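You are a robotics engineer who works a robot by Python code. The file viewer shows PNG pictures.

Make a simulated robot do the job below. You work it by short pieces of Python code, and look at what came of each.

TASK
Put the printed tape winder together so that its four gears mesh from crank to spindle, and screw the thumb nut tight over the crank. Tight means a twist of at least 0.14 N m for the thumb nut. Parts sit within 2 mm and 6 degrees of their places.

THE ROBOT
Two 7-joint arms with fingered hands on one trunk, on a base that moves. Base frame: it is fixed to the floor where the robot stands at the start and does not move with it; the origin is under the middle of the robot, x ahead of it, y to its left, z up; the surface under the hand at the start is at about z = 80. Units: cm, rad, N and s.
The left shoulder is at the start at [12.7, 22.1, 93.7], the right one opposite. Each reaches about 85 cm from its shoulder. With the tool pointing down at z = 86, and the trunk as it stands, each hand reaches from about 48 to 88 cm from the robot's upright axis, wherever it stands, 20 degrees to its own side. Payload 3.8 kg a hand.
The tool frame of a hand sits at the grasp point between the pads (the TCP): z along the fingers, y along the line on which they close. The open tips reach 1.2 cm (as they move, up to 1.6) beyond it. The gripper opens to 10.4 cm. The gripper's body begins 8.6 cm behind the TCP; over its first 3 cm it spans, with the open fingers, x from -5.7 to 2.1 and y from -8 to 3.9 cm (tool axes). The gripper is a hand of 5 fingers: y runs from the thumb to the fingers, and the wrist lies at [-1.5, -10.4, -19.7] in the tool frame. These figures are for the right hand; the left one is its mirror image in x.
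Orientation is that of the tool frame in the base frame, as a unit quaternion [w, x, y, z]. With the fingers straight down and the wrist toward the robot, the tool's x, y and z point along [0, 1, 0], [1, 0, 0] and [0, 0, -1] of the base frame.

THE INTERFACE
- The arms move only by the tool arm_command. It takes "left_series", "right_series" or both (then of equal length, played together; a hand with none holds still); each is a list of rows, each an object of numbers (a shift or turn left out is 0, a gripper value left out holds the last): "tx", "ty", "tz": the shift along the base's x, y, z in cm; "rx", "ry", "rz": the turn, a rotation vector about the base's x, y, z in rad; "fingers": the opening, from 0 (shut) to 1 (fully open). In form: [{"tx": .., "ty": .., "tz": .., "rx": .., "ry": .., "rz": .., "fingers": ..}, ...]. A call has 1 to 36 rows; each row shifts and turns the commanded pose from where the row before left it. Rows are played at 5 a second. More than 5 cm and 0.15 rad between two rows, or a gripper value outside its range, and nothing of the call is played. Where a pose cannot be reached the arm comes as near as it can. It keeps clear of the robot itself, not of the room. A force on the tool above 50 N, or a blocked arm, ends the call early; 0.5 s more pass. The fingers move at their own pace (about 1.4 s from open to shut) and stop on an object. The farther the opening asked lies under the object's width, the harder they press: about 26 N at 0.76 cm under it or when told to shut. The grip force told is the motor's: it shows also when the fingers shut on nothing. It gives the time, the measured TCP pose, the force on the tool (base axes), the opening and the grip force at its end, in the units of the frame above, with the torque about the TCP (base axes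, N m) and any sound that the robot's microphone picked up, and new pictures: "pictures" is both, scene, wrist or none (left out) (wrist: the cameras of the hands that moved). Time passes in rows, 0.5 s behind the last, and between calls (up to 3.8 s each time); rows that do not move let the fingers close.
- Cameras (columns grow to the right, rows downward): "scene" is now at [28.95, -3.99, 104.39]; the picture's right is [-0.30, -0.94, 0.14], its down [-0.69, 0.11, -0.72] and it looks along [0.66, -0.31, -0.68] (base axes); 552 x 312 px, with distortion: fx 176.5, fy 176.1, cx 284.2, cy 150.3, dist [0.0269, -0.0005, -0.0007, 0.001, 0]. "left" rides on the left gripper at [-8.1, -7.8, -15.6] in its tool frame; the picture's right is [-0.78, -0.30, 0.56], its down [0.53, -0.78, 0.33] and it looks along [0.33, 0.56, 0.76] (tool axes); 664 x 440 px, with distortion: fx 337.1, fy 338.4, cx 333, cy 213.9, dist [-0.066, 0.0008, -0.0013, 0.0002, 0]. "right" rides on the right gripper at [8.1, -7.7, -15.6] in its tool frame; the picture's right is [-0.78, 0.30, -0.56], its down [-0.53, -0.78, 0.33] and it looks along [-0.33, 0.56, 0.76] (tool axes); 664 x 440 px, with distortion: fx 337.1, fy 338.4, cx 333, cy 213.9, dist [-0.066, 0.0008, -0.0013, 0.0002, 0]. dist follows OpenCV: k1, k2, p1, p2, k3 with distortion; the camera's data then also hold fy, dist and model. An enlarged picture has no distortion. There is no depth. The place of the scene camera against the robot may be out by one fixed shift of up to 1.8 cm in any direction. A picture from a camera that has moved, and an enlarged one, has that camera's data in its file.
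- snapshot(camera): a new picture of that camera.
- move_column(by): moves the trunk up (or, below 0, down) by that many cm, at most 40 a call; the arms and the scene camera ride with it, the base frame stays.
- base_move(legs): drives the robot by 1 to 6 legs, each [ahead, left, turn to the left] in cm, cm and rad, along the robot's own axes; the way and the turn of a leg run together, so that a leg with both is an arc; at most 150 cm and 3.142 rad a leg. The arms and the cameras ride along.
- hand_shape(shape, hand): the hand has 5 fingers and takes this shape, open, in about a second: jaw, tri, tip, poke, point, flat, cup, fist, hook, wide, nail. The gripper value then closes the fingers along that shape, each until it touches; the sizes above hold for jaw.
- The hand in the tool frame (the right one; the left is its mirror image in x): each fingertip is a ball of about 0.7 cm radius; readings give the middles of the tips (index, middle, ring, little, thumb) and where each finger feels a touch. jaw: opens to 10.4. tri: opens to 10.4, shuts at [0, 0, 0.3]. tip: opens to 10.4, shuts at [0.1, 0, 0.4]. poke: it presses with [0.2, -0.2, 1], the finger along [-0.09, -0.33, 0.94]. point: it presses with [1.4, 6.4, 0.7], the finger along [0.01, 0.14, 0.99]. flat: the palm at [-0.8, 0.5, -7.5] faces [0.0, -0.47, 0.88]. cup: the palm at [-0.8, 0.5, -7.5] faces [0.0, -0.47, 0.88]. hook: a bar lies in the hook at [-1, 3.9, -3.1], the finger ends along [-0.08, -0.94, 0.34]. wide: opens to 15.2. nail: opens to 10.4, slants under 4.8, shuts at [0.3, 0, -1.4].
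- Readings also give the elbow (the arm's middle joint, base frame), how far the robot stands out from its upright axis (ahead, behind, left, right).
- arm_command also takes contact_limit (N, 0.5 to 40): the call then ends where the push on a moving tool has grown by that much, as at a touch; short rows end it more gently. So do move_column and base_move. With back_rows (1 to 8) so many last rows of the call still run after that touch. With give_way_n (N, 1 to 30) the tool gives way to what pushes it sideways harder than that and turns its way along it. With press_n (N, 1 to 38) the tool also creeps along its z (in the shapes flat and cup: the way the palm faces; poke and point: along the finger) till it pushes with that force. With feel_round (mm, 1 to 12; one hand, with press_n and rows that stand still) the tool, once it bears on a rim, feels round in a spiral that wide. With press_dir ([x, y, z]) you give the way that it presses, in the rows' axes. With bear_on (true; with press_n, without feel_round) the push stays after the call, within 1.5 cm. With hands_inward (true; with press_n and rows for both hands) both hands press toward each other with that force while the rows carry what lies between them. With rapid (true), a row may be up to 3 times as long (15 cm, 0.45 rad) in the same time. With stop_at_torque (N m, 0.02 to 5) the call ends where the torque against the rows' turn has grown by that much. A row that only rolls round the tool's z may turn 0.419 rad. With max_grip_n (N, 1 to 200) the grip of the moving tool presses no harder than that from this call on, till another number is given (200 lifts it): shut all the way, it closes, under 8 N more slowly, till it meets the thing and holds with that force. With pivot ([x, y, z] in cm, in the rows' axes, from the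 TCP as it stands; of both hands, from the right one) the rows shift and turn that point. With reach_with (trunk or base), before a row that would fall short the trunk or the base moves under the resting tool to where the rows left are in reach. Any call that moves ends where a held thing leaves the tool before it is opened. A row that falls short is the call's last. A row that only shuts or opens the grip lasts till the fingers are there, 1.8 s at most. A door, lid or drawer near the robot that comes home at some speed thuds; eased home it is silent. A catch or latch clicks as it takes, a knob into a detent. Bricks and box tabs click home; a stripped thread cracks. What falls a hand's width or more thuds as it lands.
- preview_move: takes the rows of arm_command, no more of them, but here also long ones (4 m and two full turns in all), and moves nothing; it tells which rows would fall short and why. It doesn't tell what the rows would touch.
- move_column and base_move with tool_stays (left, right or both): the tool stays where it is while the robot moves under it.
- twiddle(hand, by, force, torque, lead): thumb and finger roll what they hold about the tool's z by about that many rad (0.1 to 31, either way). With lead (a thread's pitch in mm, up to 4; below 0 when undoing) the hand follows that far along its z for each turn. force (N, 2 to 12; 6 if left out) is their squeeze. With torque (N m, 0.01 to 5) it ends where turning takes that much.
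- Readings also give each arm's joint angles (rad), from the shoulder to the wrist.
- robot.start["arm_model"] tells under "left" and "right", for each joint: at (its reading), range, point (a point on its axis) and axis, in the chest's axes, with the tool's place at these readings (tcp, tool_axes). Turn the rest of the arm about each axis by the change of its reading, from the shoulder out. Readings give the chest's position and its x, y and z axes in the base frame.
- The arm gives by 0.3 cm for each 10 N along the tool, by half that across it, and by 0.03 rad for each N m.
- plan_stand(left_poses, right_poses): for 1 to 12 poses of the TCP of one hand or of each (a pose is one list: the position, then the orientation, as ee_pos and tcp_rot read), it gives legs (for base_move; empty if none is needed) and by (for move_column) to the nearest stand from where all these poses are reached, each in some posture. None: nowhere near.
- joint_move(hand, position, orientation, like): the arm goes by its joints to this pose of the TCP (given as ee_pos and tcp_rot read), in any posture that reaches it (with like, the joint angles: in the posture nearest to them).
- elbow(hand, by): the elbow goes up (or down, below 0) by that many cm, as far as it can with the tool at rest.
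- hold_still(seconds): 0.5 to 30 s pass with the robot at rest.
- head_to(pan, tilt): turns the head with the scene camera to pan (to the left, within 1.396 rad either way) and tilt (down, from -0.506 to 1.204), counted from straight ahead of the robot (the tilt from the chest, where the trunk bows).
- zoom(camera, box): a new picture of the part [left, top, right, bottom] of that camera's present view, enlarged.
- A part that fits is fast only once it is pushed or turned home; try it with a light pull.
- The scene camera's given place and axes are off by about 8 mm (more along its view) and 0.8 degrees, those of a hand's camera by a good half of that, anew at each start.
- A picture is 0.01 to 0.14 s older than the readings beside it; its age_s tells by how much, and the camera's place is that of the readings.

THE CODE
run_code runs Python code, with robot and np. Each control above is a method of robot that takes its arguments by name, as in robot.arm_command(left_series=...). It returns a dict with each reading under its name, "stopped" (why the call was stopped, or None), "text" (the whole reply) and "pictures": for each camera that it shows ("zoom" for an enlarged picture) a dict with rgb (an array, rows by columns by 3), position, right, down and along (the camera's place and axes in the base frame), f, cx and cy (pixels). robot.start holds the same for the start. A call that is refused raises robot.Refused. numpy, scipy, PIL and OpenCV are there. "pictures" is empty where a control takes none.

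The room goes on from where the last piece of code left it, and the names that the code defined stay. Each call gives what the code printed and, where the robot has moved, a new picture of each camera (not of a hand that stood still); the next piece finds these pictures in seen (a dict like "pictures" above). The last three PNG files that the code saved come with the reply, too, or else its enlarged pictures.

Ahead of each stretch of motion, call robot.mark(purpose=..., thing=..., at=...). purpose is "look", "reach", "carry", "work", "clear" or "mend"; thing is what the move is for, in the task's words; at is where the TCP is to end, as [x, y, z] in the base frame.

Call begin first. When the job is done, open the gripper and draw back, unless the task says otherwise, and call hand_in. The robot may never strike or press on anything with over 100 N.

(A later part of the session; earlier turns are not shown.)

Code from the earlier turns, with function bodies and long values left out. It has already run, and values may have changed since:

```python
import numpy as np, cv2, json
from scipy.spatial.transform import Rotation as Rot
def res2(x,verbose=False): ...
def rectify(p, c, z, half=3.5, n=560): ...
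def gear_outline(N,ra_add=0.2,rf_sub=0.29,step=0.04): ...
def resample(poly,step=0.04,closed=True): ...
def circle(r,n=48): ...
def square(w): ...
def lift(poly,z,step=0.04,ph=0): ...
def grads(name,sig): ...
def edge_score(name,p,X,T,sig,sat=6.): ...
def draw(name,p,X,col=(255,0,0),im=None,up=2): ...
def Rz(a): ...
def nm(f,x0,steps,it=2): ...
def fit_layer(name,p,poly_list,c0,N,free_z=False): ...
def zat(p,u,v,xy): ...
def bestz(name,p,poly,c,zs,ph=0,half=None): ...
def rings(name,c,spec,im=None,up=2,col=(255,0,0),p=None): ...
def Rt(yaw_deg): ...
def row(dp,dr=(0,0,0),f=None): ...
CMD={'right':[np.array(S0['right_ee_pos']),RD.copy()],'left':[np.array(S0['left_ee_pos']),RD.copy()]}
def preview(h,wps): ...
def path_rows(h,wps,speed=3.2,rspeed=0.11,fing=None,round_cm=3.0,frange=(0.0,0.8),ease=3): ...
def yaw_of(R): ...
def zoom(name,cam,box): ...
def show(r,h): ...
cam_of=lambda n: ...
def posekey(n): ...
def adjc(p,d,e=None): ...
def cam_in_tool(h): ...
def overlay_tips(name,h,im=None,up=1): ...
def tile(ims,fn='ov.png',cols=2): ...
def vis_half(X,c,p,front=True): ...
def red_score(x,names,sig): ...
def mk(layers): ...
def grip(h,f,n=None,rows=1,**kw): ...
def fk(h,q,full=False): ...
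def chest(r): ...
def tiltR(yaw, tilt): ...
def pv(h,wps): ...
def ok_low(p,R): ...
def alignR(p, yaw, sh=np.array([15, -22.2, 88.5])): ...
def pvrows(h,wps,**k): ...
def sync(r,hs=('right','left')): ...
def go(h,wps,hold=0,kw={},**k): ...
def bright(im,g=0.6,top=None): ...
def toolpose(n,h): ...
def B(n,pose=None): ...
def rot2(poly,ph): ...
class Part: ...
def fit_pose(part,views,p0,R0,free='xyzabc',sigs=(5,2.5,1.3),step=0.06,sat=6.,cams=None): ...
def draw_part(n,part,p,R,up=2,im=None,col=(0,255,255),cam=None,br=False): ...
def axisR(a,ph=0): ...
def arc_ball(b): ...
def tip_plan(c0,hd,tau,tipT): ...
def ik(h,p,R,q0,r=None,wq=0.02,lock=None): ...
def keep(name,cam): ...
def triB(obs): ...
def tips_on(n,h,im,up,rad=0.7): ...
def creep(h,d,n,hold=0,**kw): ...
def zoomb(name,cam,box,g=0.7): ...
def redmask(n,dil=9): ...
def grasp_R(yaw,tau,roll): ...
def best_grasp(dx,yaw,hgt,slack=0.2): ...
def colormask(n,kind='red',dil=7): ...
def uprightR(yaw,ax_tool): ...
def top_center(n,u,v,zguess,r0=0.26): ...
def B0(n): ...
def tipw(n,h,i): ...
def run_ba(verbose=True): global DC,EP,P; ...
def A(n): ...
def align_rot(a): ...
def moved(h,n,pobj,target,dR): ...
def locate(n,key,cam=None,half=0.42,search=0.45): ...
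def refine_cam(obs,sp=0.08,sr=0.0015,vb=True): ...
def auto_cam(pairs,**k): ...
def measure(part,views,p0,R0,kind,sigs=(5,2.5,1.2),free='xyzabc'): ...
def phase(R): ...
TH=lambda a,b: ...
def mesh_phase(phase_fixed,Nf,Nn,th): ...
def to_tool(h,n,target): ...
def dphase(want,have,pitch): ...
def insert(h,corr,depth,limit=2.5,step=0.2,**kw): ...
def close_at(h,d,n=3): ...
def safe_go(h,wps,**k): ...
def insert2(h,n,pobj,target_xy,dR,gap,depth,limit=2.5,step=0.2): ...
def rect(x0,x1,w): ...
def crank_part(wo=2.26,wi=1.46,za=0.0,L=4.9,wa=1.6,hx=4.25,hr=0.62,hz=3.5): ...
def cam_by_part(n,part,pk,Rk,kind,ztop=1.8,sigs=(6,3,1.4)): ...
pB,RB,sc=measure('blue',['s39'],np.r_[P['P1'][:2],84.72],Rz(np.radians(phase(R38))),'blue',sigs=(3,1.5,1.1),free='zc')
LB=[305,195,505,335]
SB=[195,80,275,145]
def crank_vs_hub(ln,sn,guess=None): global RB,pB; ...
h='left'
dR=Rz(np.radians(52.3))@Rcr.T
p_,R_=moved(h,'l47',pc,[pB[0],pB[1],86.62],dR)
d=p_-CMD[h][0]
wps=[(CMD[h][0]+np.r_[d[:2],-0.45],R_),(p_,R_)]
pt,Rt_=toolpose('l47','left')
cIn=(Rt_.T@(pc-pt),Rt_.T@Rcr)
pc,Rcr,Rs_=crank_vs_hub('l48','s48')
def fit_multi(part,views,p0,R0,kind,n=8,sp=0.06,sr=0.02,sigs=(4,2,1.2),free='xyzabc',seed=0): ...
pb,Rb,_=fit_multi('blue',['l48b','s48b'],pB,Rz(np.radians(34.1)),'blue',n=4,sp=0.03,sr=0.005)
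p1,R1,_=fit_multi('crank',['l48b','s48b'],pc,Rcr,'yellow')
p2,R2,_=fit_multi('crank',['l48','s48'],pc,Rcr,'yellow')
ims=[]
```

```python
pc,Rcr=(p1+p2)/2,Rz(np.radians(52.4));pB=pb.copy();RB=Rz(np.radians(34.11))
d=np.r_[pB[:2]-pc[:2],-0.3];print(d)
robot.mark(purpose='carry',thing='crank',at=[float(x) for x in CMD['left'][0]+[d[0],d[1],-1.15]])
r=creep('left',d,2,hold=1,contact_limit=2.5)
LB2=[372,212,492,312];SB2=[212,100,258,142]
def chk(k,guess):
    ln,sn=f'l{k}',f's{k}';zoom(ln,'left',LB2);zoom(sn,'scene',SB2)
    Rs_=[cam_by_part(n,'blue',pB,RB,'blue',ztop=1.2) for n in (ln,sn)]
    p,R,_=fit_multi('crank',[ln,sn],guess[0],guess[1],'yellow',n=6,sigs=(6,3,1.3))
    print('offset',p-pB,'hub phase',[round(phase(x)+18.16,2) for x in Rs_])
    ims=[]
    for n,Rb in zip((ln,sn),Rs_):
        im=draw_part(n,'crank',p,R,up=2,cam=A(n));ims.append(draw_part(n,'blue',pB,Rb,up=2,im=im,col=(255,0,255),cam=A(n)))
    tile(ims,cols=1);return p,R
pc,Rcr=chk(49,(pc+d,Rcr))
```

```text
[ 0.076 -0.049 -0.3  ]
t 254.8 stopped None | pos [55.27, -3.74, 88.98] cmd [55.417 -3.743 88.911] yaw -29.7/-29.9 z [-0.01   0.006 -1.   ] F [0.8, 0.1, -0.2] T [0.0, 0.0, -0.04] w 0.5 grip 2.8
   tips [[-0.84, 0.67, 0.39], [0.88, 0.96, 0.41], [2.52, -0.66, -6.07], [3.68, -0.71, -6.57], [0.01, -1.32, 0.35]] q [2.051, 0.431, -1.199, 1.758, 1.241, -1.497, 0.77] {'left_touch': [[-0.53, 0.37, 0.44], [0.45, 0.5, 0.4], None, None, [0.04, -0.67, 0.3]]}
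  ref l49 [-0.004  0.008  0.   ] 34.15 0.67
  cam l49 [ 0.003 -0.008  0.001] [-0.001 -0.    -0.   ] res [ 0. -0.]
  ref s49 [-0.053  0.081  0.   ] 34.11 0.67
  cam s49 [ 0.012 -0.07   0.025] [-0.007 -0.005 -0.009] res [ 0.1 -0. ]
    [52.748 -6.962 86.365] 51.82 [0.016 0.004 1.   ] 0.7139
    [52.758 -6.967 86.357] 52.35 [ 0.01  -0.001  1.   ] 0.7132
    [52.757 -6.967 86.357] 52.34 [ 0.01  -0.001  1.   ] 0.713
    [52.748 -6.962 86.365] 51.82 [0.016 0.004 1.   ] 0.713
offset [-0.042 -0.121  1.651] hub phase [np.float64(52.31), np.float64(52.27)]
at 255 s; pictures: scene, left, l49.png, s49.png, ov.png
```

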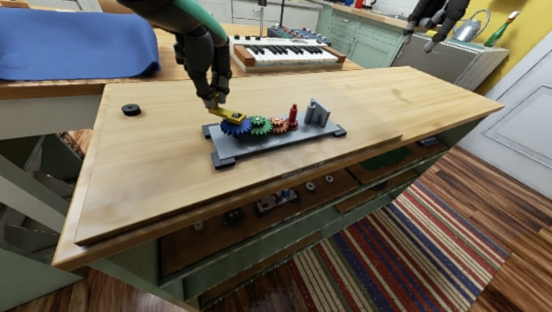

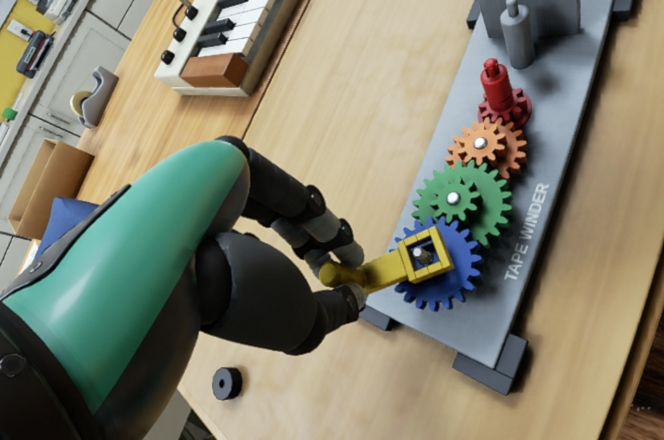

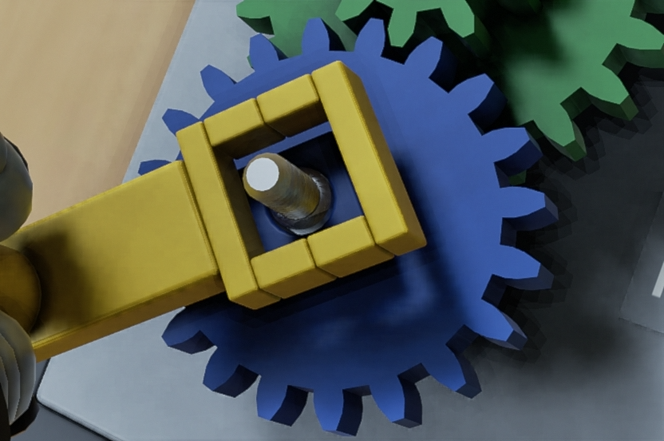

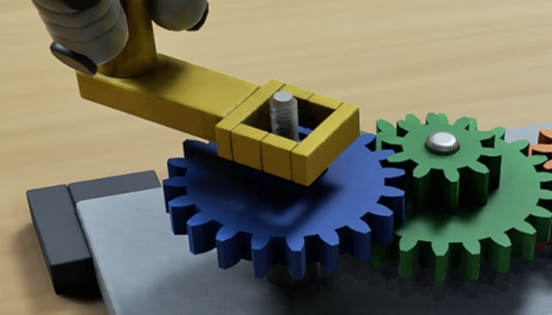

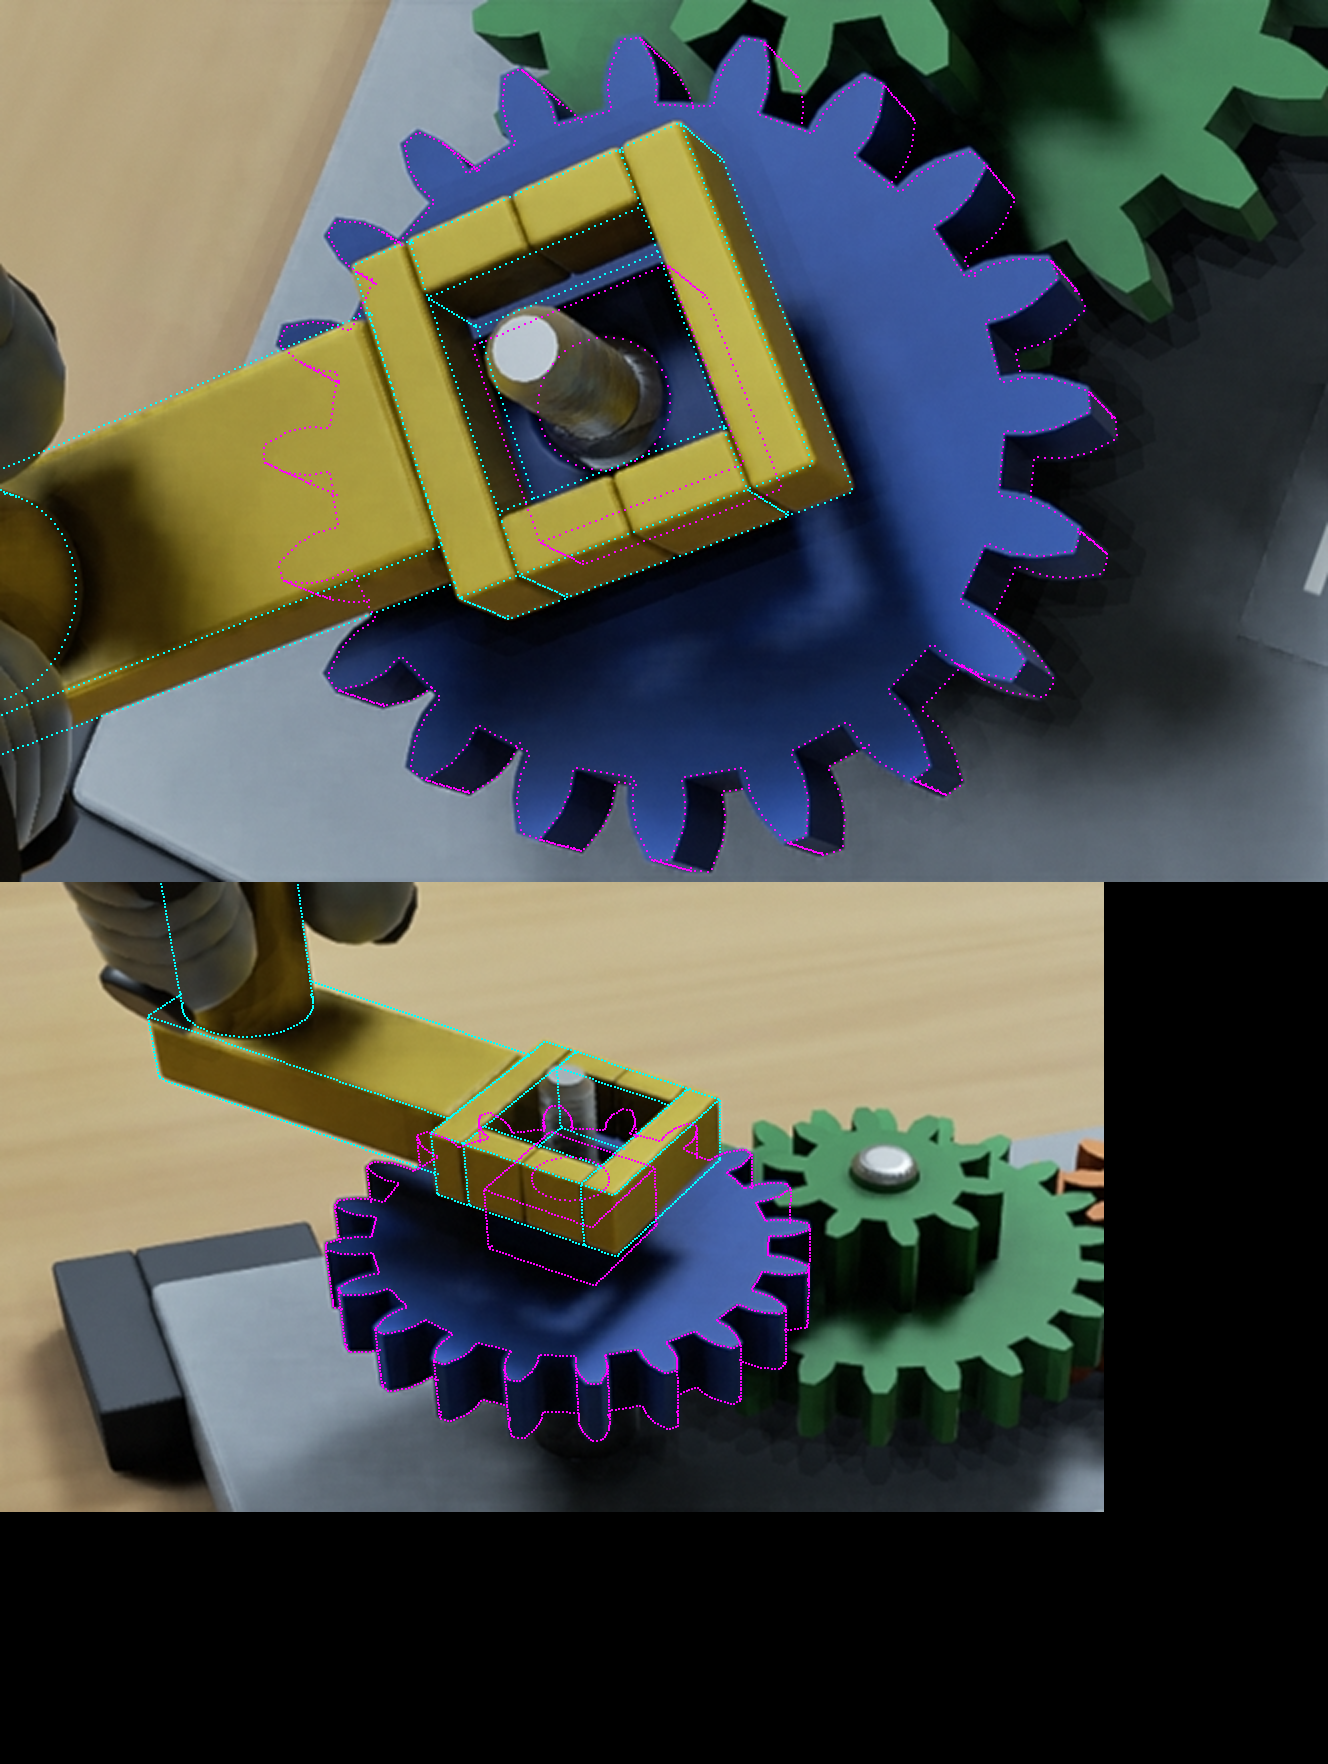

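```python
d=np.r_[pB[:2]-pc[:2],0.0];print(d)
r=creep('left',d,1,hold=1,contact_limit=2.5)
pc,Rcr=chk(50,(pc+d*0.7,Rz(np.radians(52.3))))
```

```text
[0.042 0.121 0.   ]
t 255.3 stopped None | pos [55.45, -3.52, 88.82] cmd [55.459 -3.623 88.911] yaw -29.7/-29.9 z [-0.01   0.006 -1.   ] F [0.0, 0.0, -0.6] T [0.02, 0.02, 0.0] w 0.5 grip 3.0
   tips [[-0.84, 0.67, 0.39], [0.88, 0.96, 0.41], [2.52, -0.66, -6.07], [3.68, -0.71, -6.57], [0.01, -1.32, 0.35]] q [2.051, 0.433, -1.199, 1.758, 1.241, -1.496, 0.768] {'left_touch': [[-0.49, 0.4, 0.39], [0.43, 0.53, 0.37], None, None, [0.08, -0.69, 0.35]]}
  ref l50 [0.019 0.086 0.   ] 34.12 0.7
  cam l50 [-0.016 -0.083 -0.006] [-0.008  0.002 -0.003] res [ 0. -0.]
  ref s50 [-0.059  0.087  0.   ] 34.1 0.66
  cam s50 [ 0.014 -0.075  0.027] [-0.007 -0.005 -0.01 ] res [ 0.1 -0. ]
    [52.817 -6.908 86.381] 51.47 [0.015 0.012 1.   ] 0.7199
    [52.831 -6.903 86.374] 52.28 [0.014 0.002 1.   ] 0.716
    [52.837 -6.903 86.363] 52.32 [0.01  0.001 1.   ] 0.7158
    [52.831 -6.903 86.374] 51.73 [0.009 0.011 1.   ] 0.7158
offset [ 0.027 -0.067  1.667] hub phase [np.float64(52.28), np.float64(52.26)]
at 255 s; pictures: scene, l50.png, s50.png, ov.png
```

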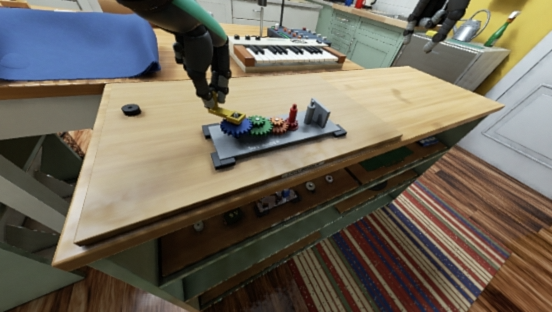

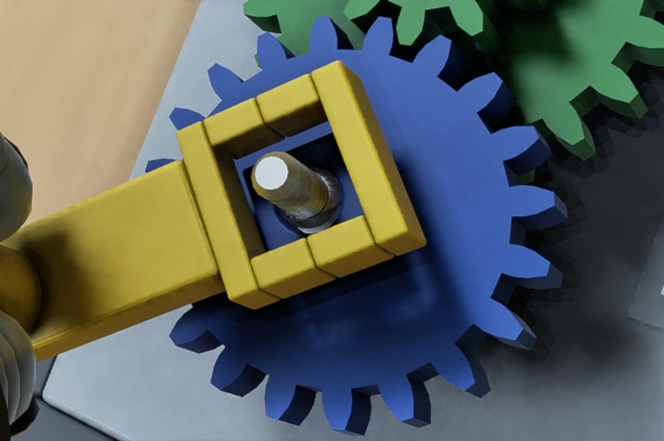

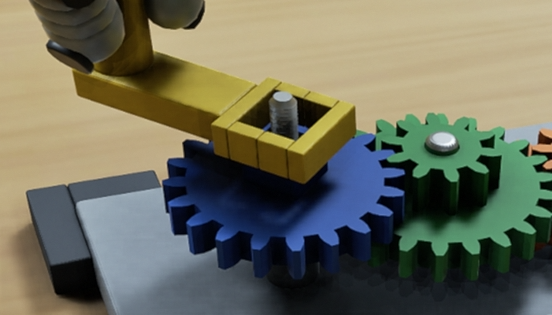

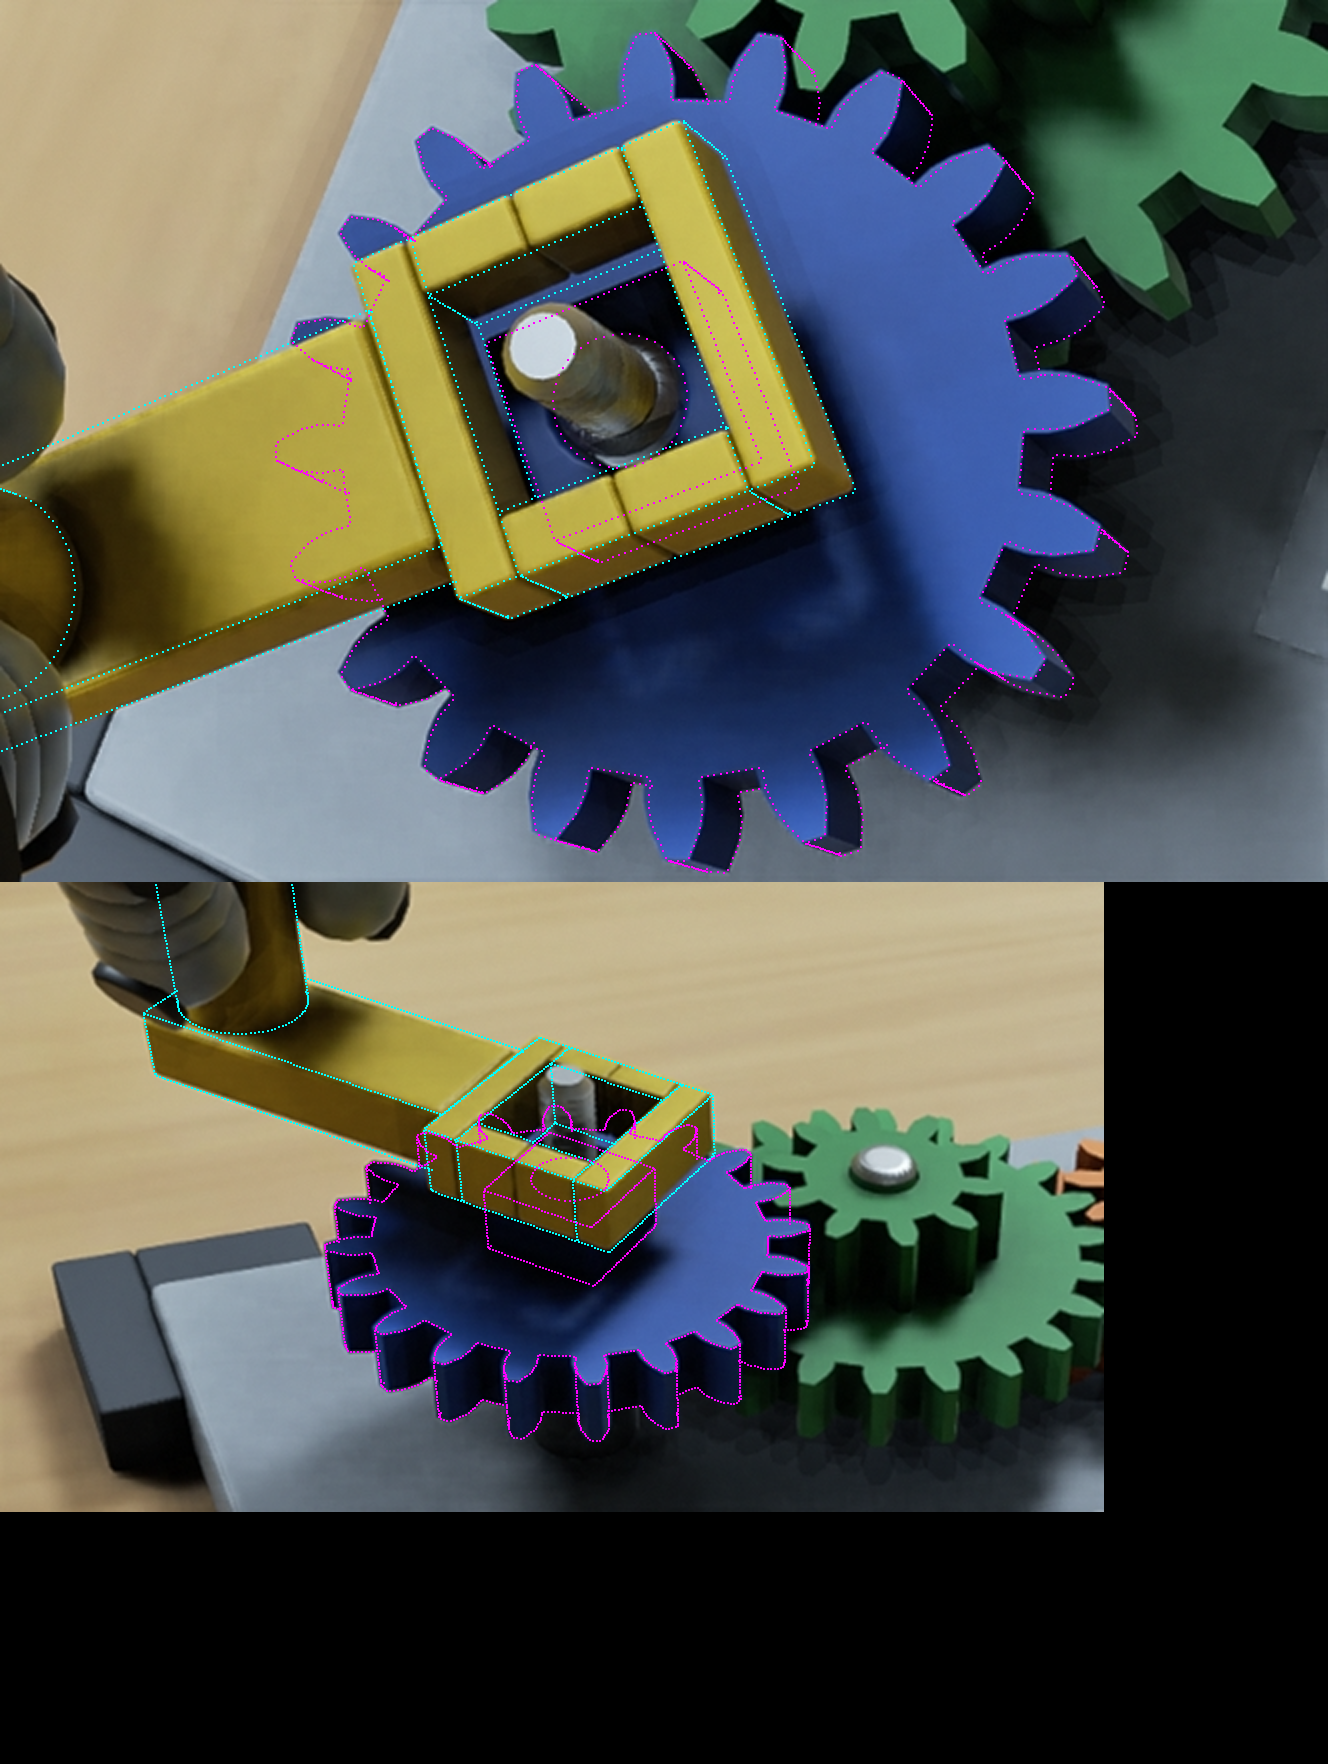

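```python
pc=np.array([52.829,-6.904,86.373])
d=np.r_[pB[:2]-pc[:2],-0.03];print(d)
r=creep('left',d,1,hold=1,contact_limit=2.5)
pc,Rcr=chk(51,(pc+d*0.7,Rz(np.radians(52.2))))
```

```text
[-0.039  0.063 -0.03 ]
t 255.9 stopped None | pos [55.29, -3.58, 88.86] cmd [55.42  -3.56  88.881] yaw -29.7/-29.9 z [-0.01   0.006 -1.   ] F [0.3, 0.4, -0.4] T [0.0, -0.01, 0.02] w 0.5 grip 2.8
   tips [[-0.84, 0.67, 0.39], [0.88, 0.96, 0.41], [2.52, -0.66, -6.07], [3.68, -0.71, -6.57], [0.01, -1.32, 0.35]] q [2.051, 0.435, -1.199, 1.759, 1.241, -1.497, 0.768] {'left_touch': [[-0.49, 0.39, 0.46], [0.41, 0.52, 0.43], None, None, [0.0, -0.63, 0.36]]}
  ref l51 [-0.047  0.023  0.   ] 34.11 0.71
  cam l51 [ 0.039 -0.022  0.016] [-0.002 -0.005 -0.001] res [-0. -0.]
  ref s51 [-0.056  0.082  0.   ] 34.11 0.66
  cam s51 [ 0.013 -0.07   0.026] [-0.007 -0.005 -0.009] res [ 0.1 -0. ]
    [52.807 -6.838 86.367] 51.72 [0.007 0.002 1.   ] 0.7211
    [52.807 -6.838 86.367] 51.74 [0.008 0.001 1.   ] 0.7207
    [52.807 -6.838 86.367] 51.75 [0.008 0.001 1.   ] 0.72
    [52.806 -6.838 86.367] 51.77 [0.009 0.    1.   ] 0.7191
offset [0.017 0.004 1.652] hub phase [np.float64(52.27), np.float64(52.27)]
at 256 s; pictures: scene, l51.png, s51.png, ov.png
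```

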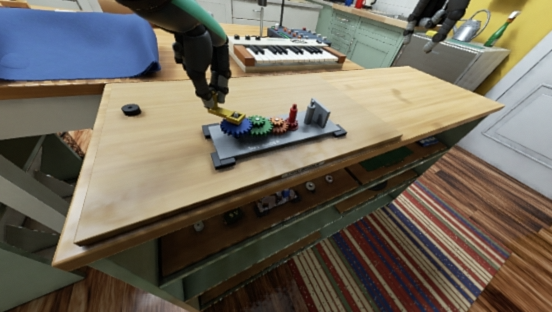

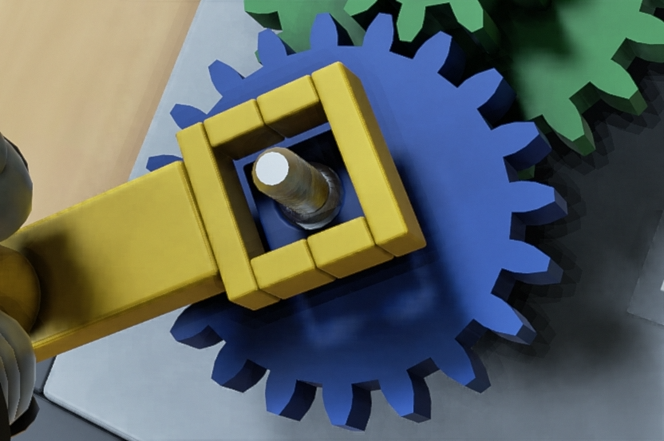

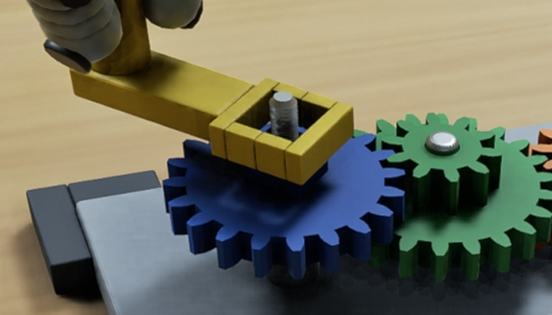

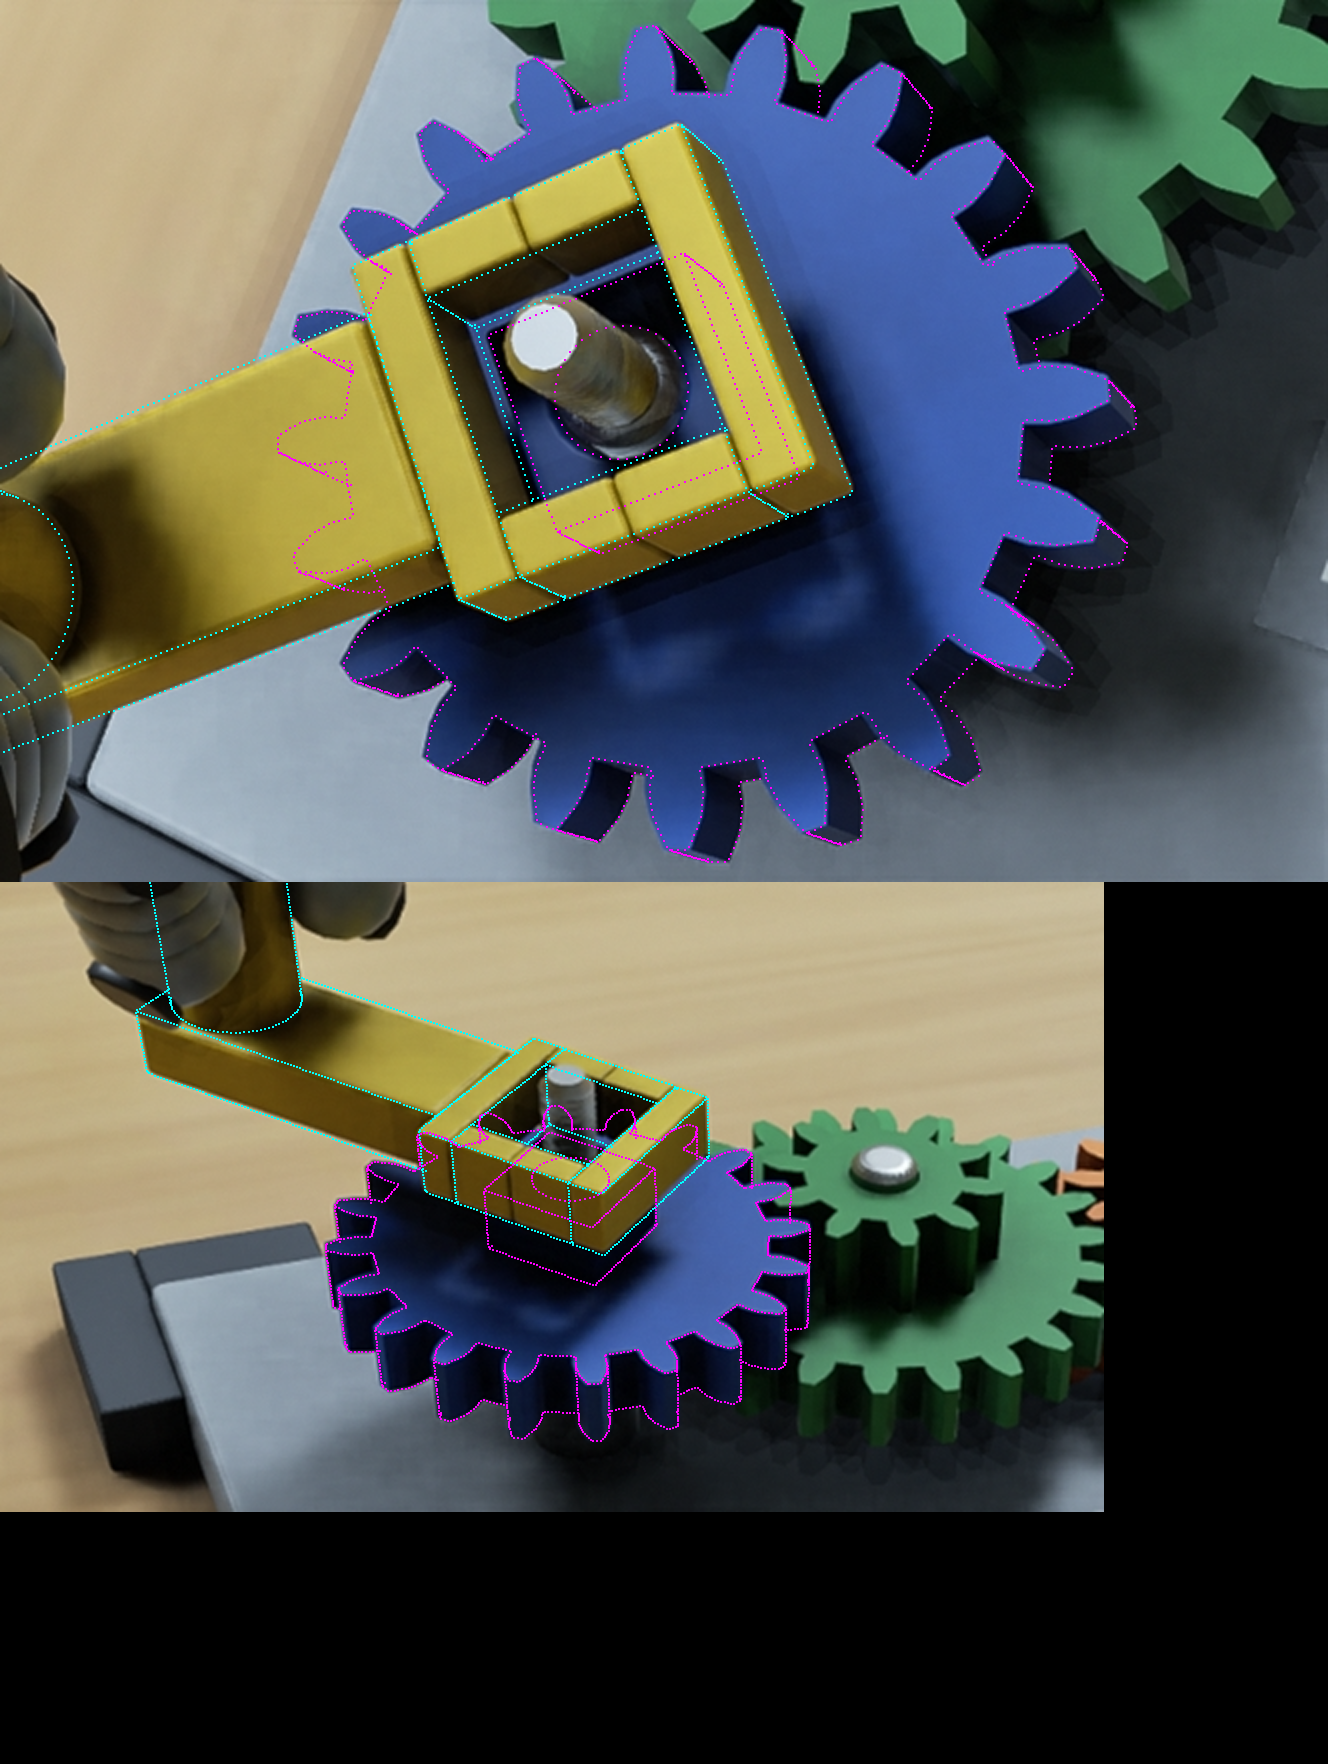

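```python
d=np.array([-0.015,0.0,-0.26])
r=creep('left',d,3,hold=1,contact_limit=2.0)
pc,Rcr=chk(52,(pc+d*0.7,Rz(np.radians(52.0))))
```

```text
t 257.1 stopped None | pos [55.51, -3.54, 88.5] cmd [55.405 -3.56  88.621] yaw -29.7/-29.9 z [-0.01   0.006 -1.   ] F [0.5, -0.3, 1.3] T [-0.01, -0.01, -0.01] w 0.61 grip 3.2
   tips [[-0.89, 0.68, 0.39], [0.88, 0.96, 0.41], [2.52, -0.66, -6.07], [3.68, -0.71, -6.57], [0.09, -1.36, 0.21]] q [2.044, 0.436, -1.201, 1.765, 1.236, -1.494, 0.77] {'left_touch': [[-0.35, 0.34, 0.53], [0.55, 0.55, 0.43], None, None, [0.12, -0.67, 0.34]]}
  ref l52 [ 0.062 -0.081  0.   ] 32.42 0.68
  cam l52 [-0.051  0.077 -0.021] [0.007 0.006 0.003] res [0. 0.]
  ref s52 [-0.051  0.044  0.   ] 32.4 0.64
  cam s52 [ 0.013 -0.037  0.023] [-0.004 -0.005 -0.005] res [ 0. -0.]
    [52.636 -6.771 86.408] 50.58 [0.06  0.059 0.996] 0.7104
    [52.636 -6.771 86.408] 50.58 [0.061 0.059 0.996] 0.7091
    [52.636 -6.77  86.406] 50.6 [0.061 0.058 0.996] 0.7088
    [52.627 -6.767 86.417] 50.29 [0.062 0.063 0.996] 0.7083
offset [-0.154  0.071  1.693] hub phase [np.float64(50.58), np.float64(50.56)]
at 257 s; pictures: scene, left, l52.png, s52.png, ov.png
```

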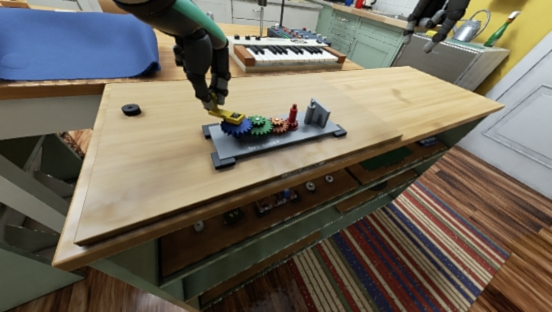

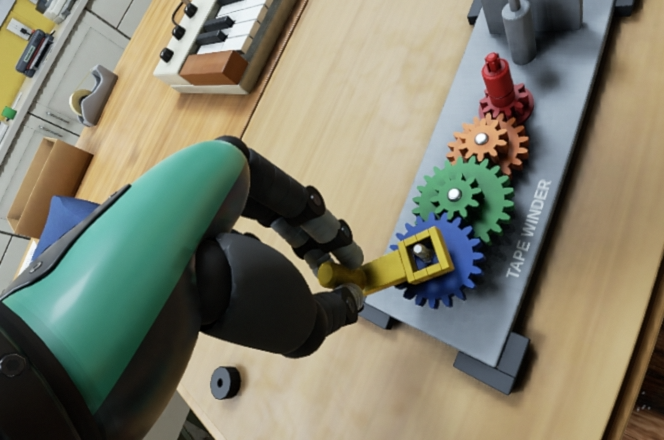

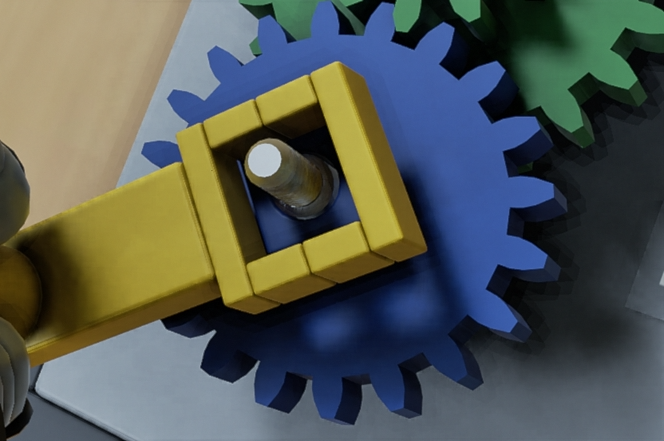

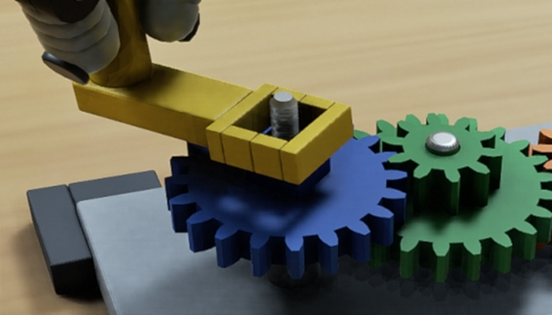

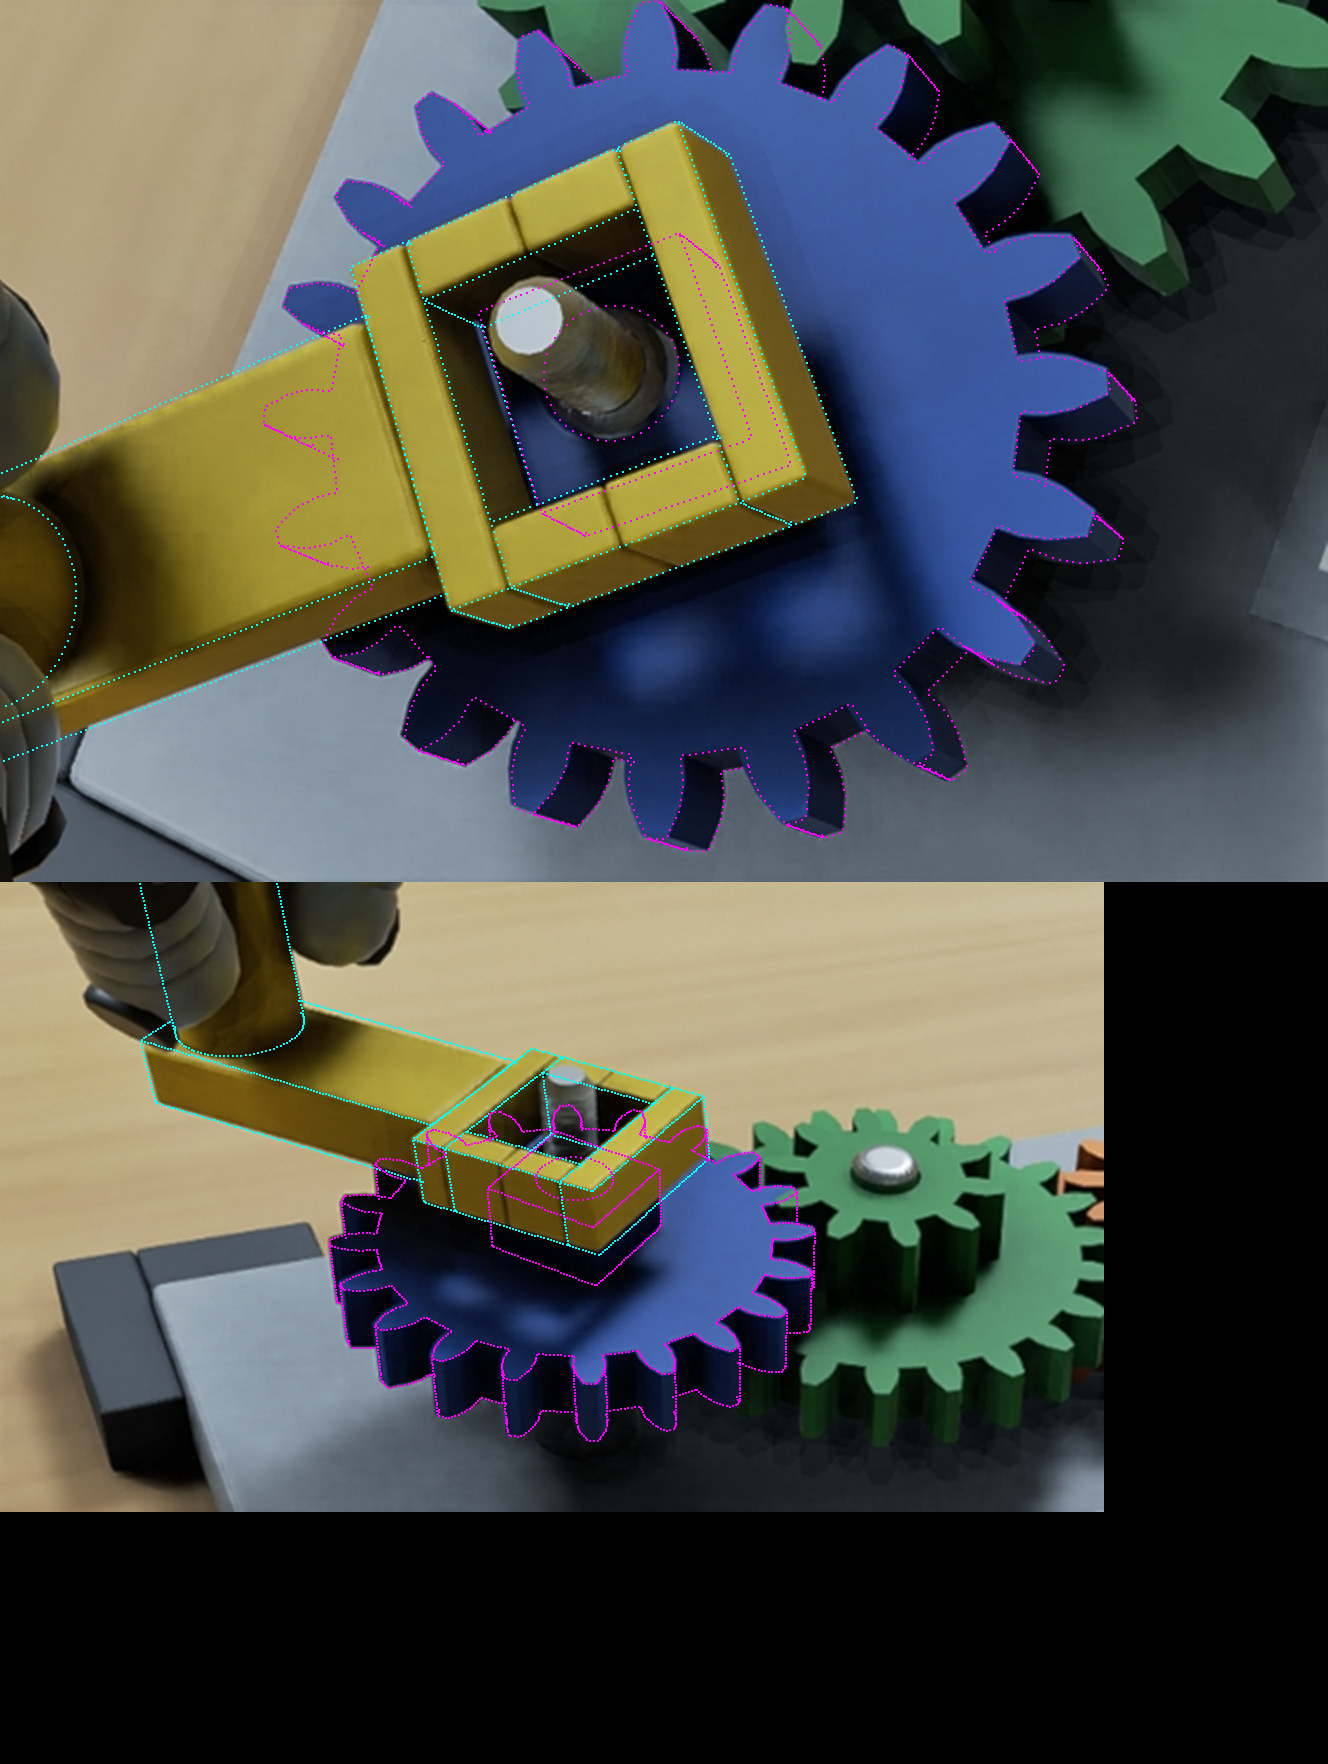

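```python
def an(R): a=R[:2,0]/np.linalg.norm(R[:2,0]);return np.r_[a,0],np.array([-a[1],a[0],0])
a_,n_=an(Rcr)
dA=0.15*a_+[0,0,0.04];dB=-0.18*n_
robot.mark(purpose='work',thing='crank',at=[float(x) for x in CMD['left'][0]+dA+dB])
r=robot.arm_command(left_series=[row(dA),row(dB/2),row(dB/2),row([0,0,0]),row([0,0,0])],contact_limit=3)
CMD['left'][0]=CMD['left'][0]+dA+dB;show(r,'left')
pc,Rcr=chk(53,(pB+[0,0,1.62],Rcr))
a_,n_=an(Rcr);print('along',(pc-pB)@a_,'perp',(pc-pB)@n_,'tilt along',Rcr[:,2]@a_,'perp',Rcr[:,2]@n_)
```

```text
t 258.4 stopped None | pos [55.72, -3.5, 88.55] cmd [55.639 -3.559 88.661] yaw -29.7/-29.9 z [-0.01   0.006 -1.   ] F [-0.4, -0.4, -0.1] T [0.01, 0.01, -0.02] w 0.63 grip 3.5
   tips [[-0.89, 0.68, 0.39], [0.88, 0.96, 0.41], [2.52, -0.66, -6.07], [3.68, -0.71, -6.57], [-0.06, -1.36, 0.29]] q [2.044, 0.435, -1.201, 1.756, 1.236, -1.491, 0.763] {'left_mean force': [-0.05, -0.17, -0.18], 'left_touch': [[-0.41, 0.29, 0.41], [0.48, 0.51, 0.37], None, None, [0.09, -0.66, 0.4]], 'right_mean force': [-0.49, 0.05, -0.19]}
  ref l53 [0.081 0.037 0.   ] 32.58 0.63
  cam l53 [-0.069 -0.036 -0.024] [-0.004  0.007 -0.002] res [0. 0.]
  ref s53 [0.046 0.047 0.   ] 32.52 0.62
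  cam s53 [-0.016 -0.044 -0.018] [-0.004  0.004 -0.007] res [0. 0.]
    [52.836 -6.759 86.323] 50.75 [0.073 0.041 0.997] 0.7108
    [52.837 -6.759 86.323] 50.76 [0.071 0.041 0.997] 0.7108
    [52.837 -6.759 86.323] 50.76 [0.072 0.041 0.997] 0.7103
    [52.827 -6.752 86.331] 50.43 [0.076 0.042 0.996] 0.7099
offset [0.046 0.082 1.608] hub phase [np.float64(50.74), np.float64(50.68)]
along 0.09282286306933034 perp 0.016721367788621915 tilt along 0.07790163550680568 perp -0.030279500331387987
at 258 s; pictures: scene, l53.png, s53.png, ov.png
```

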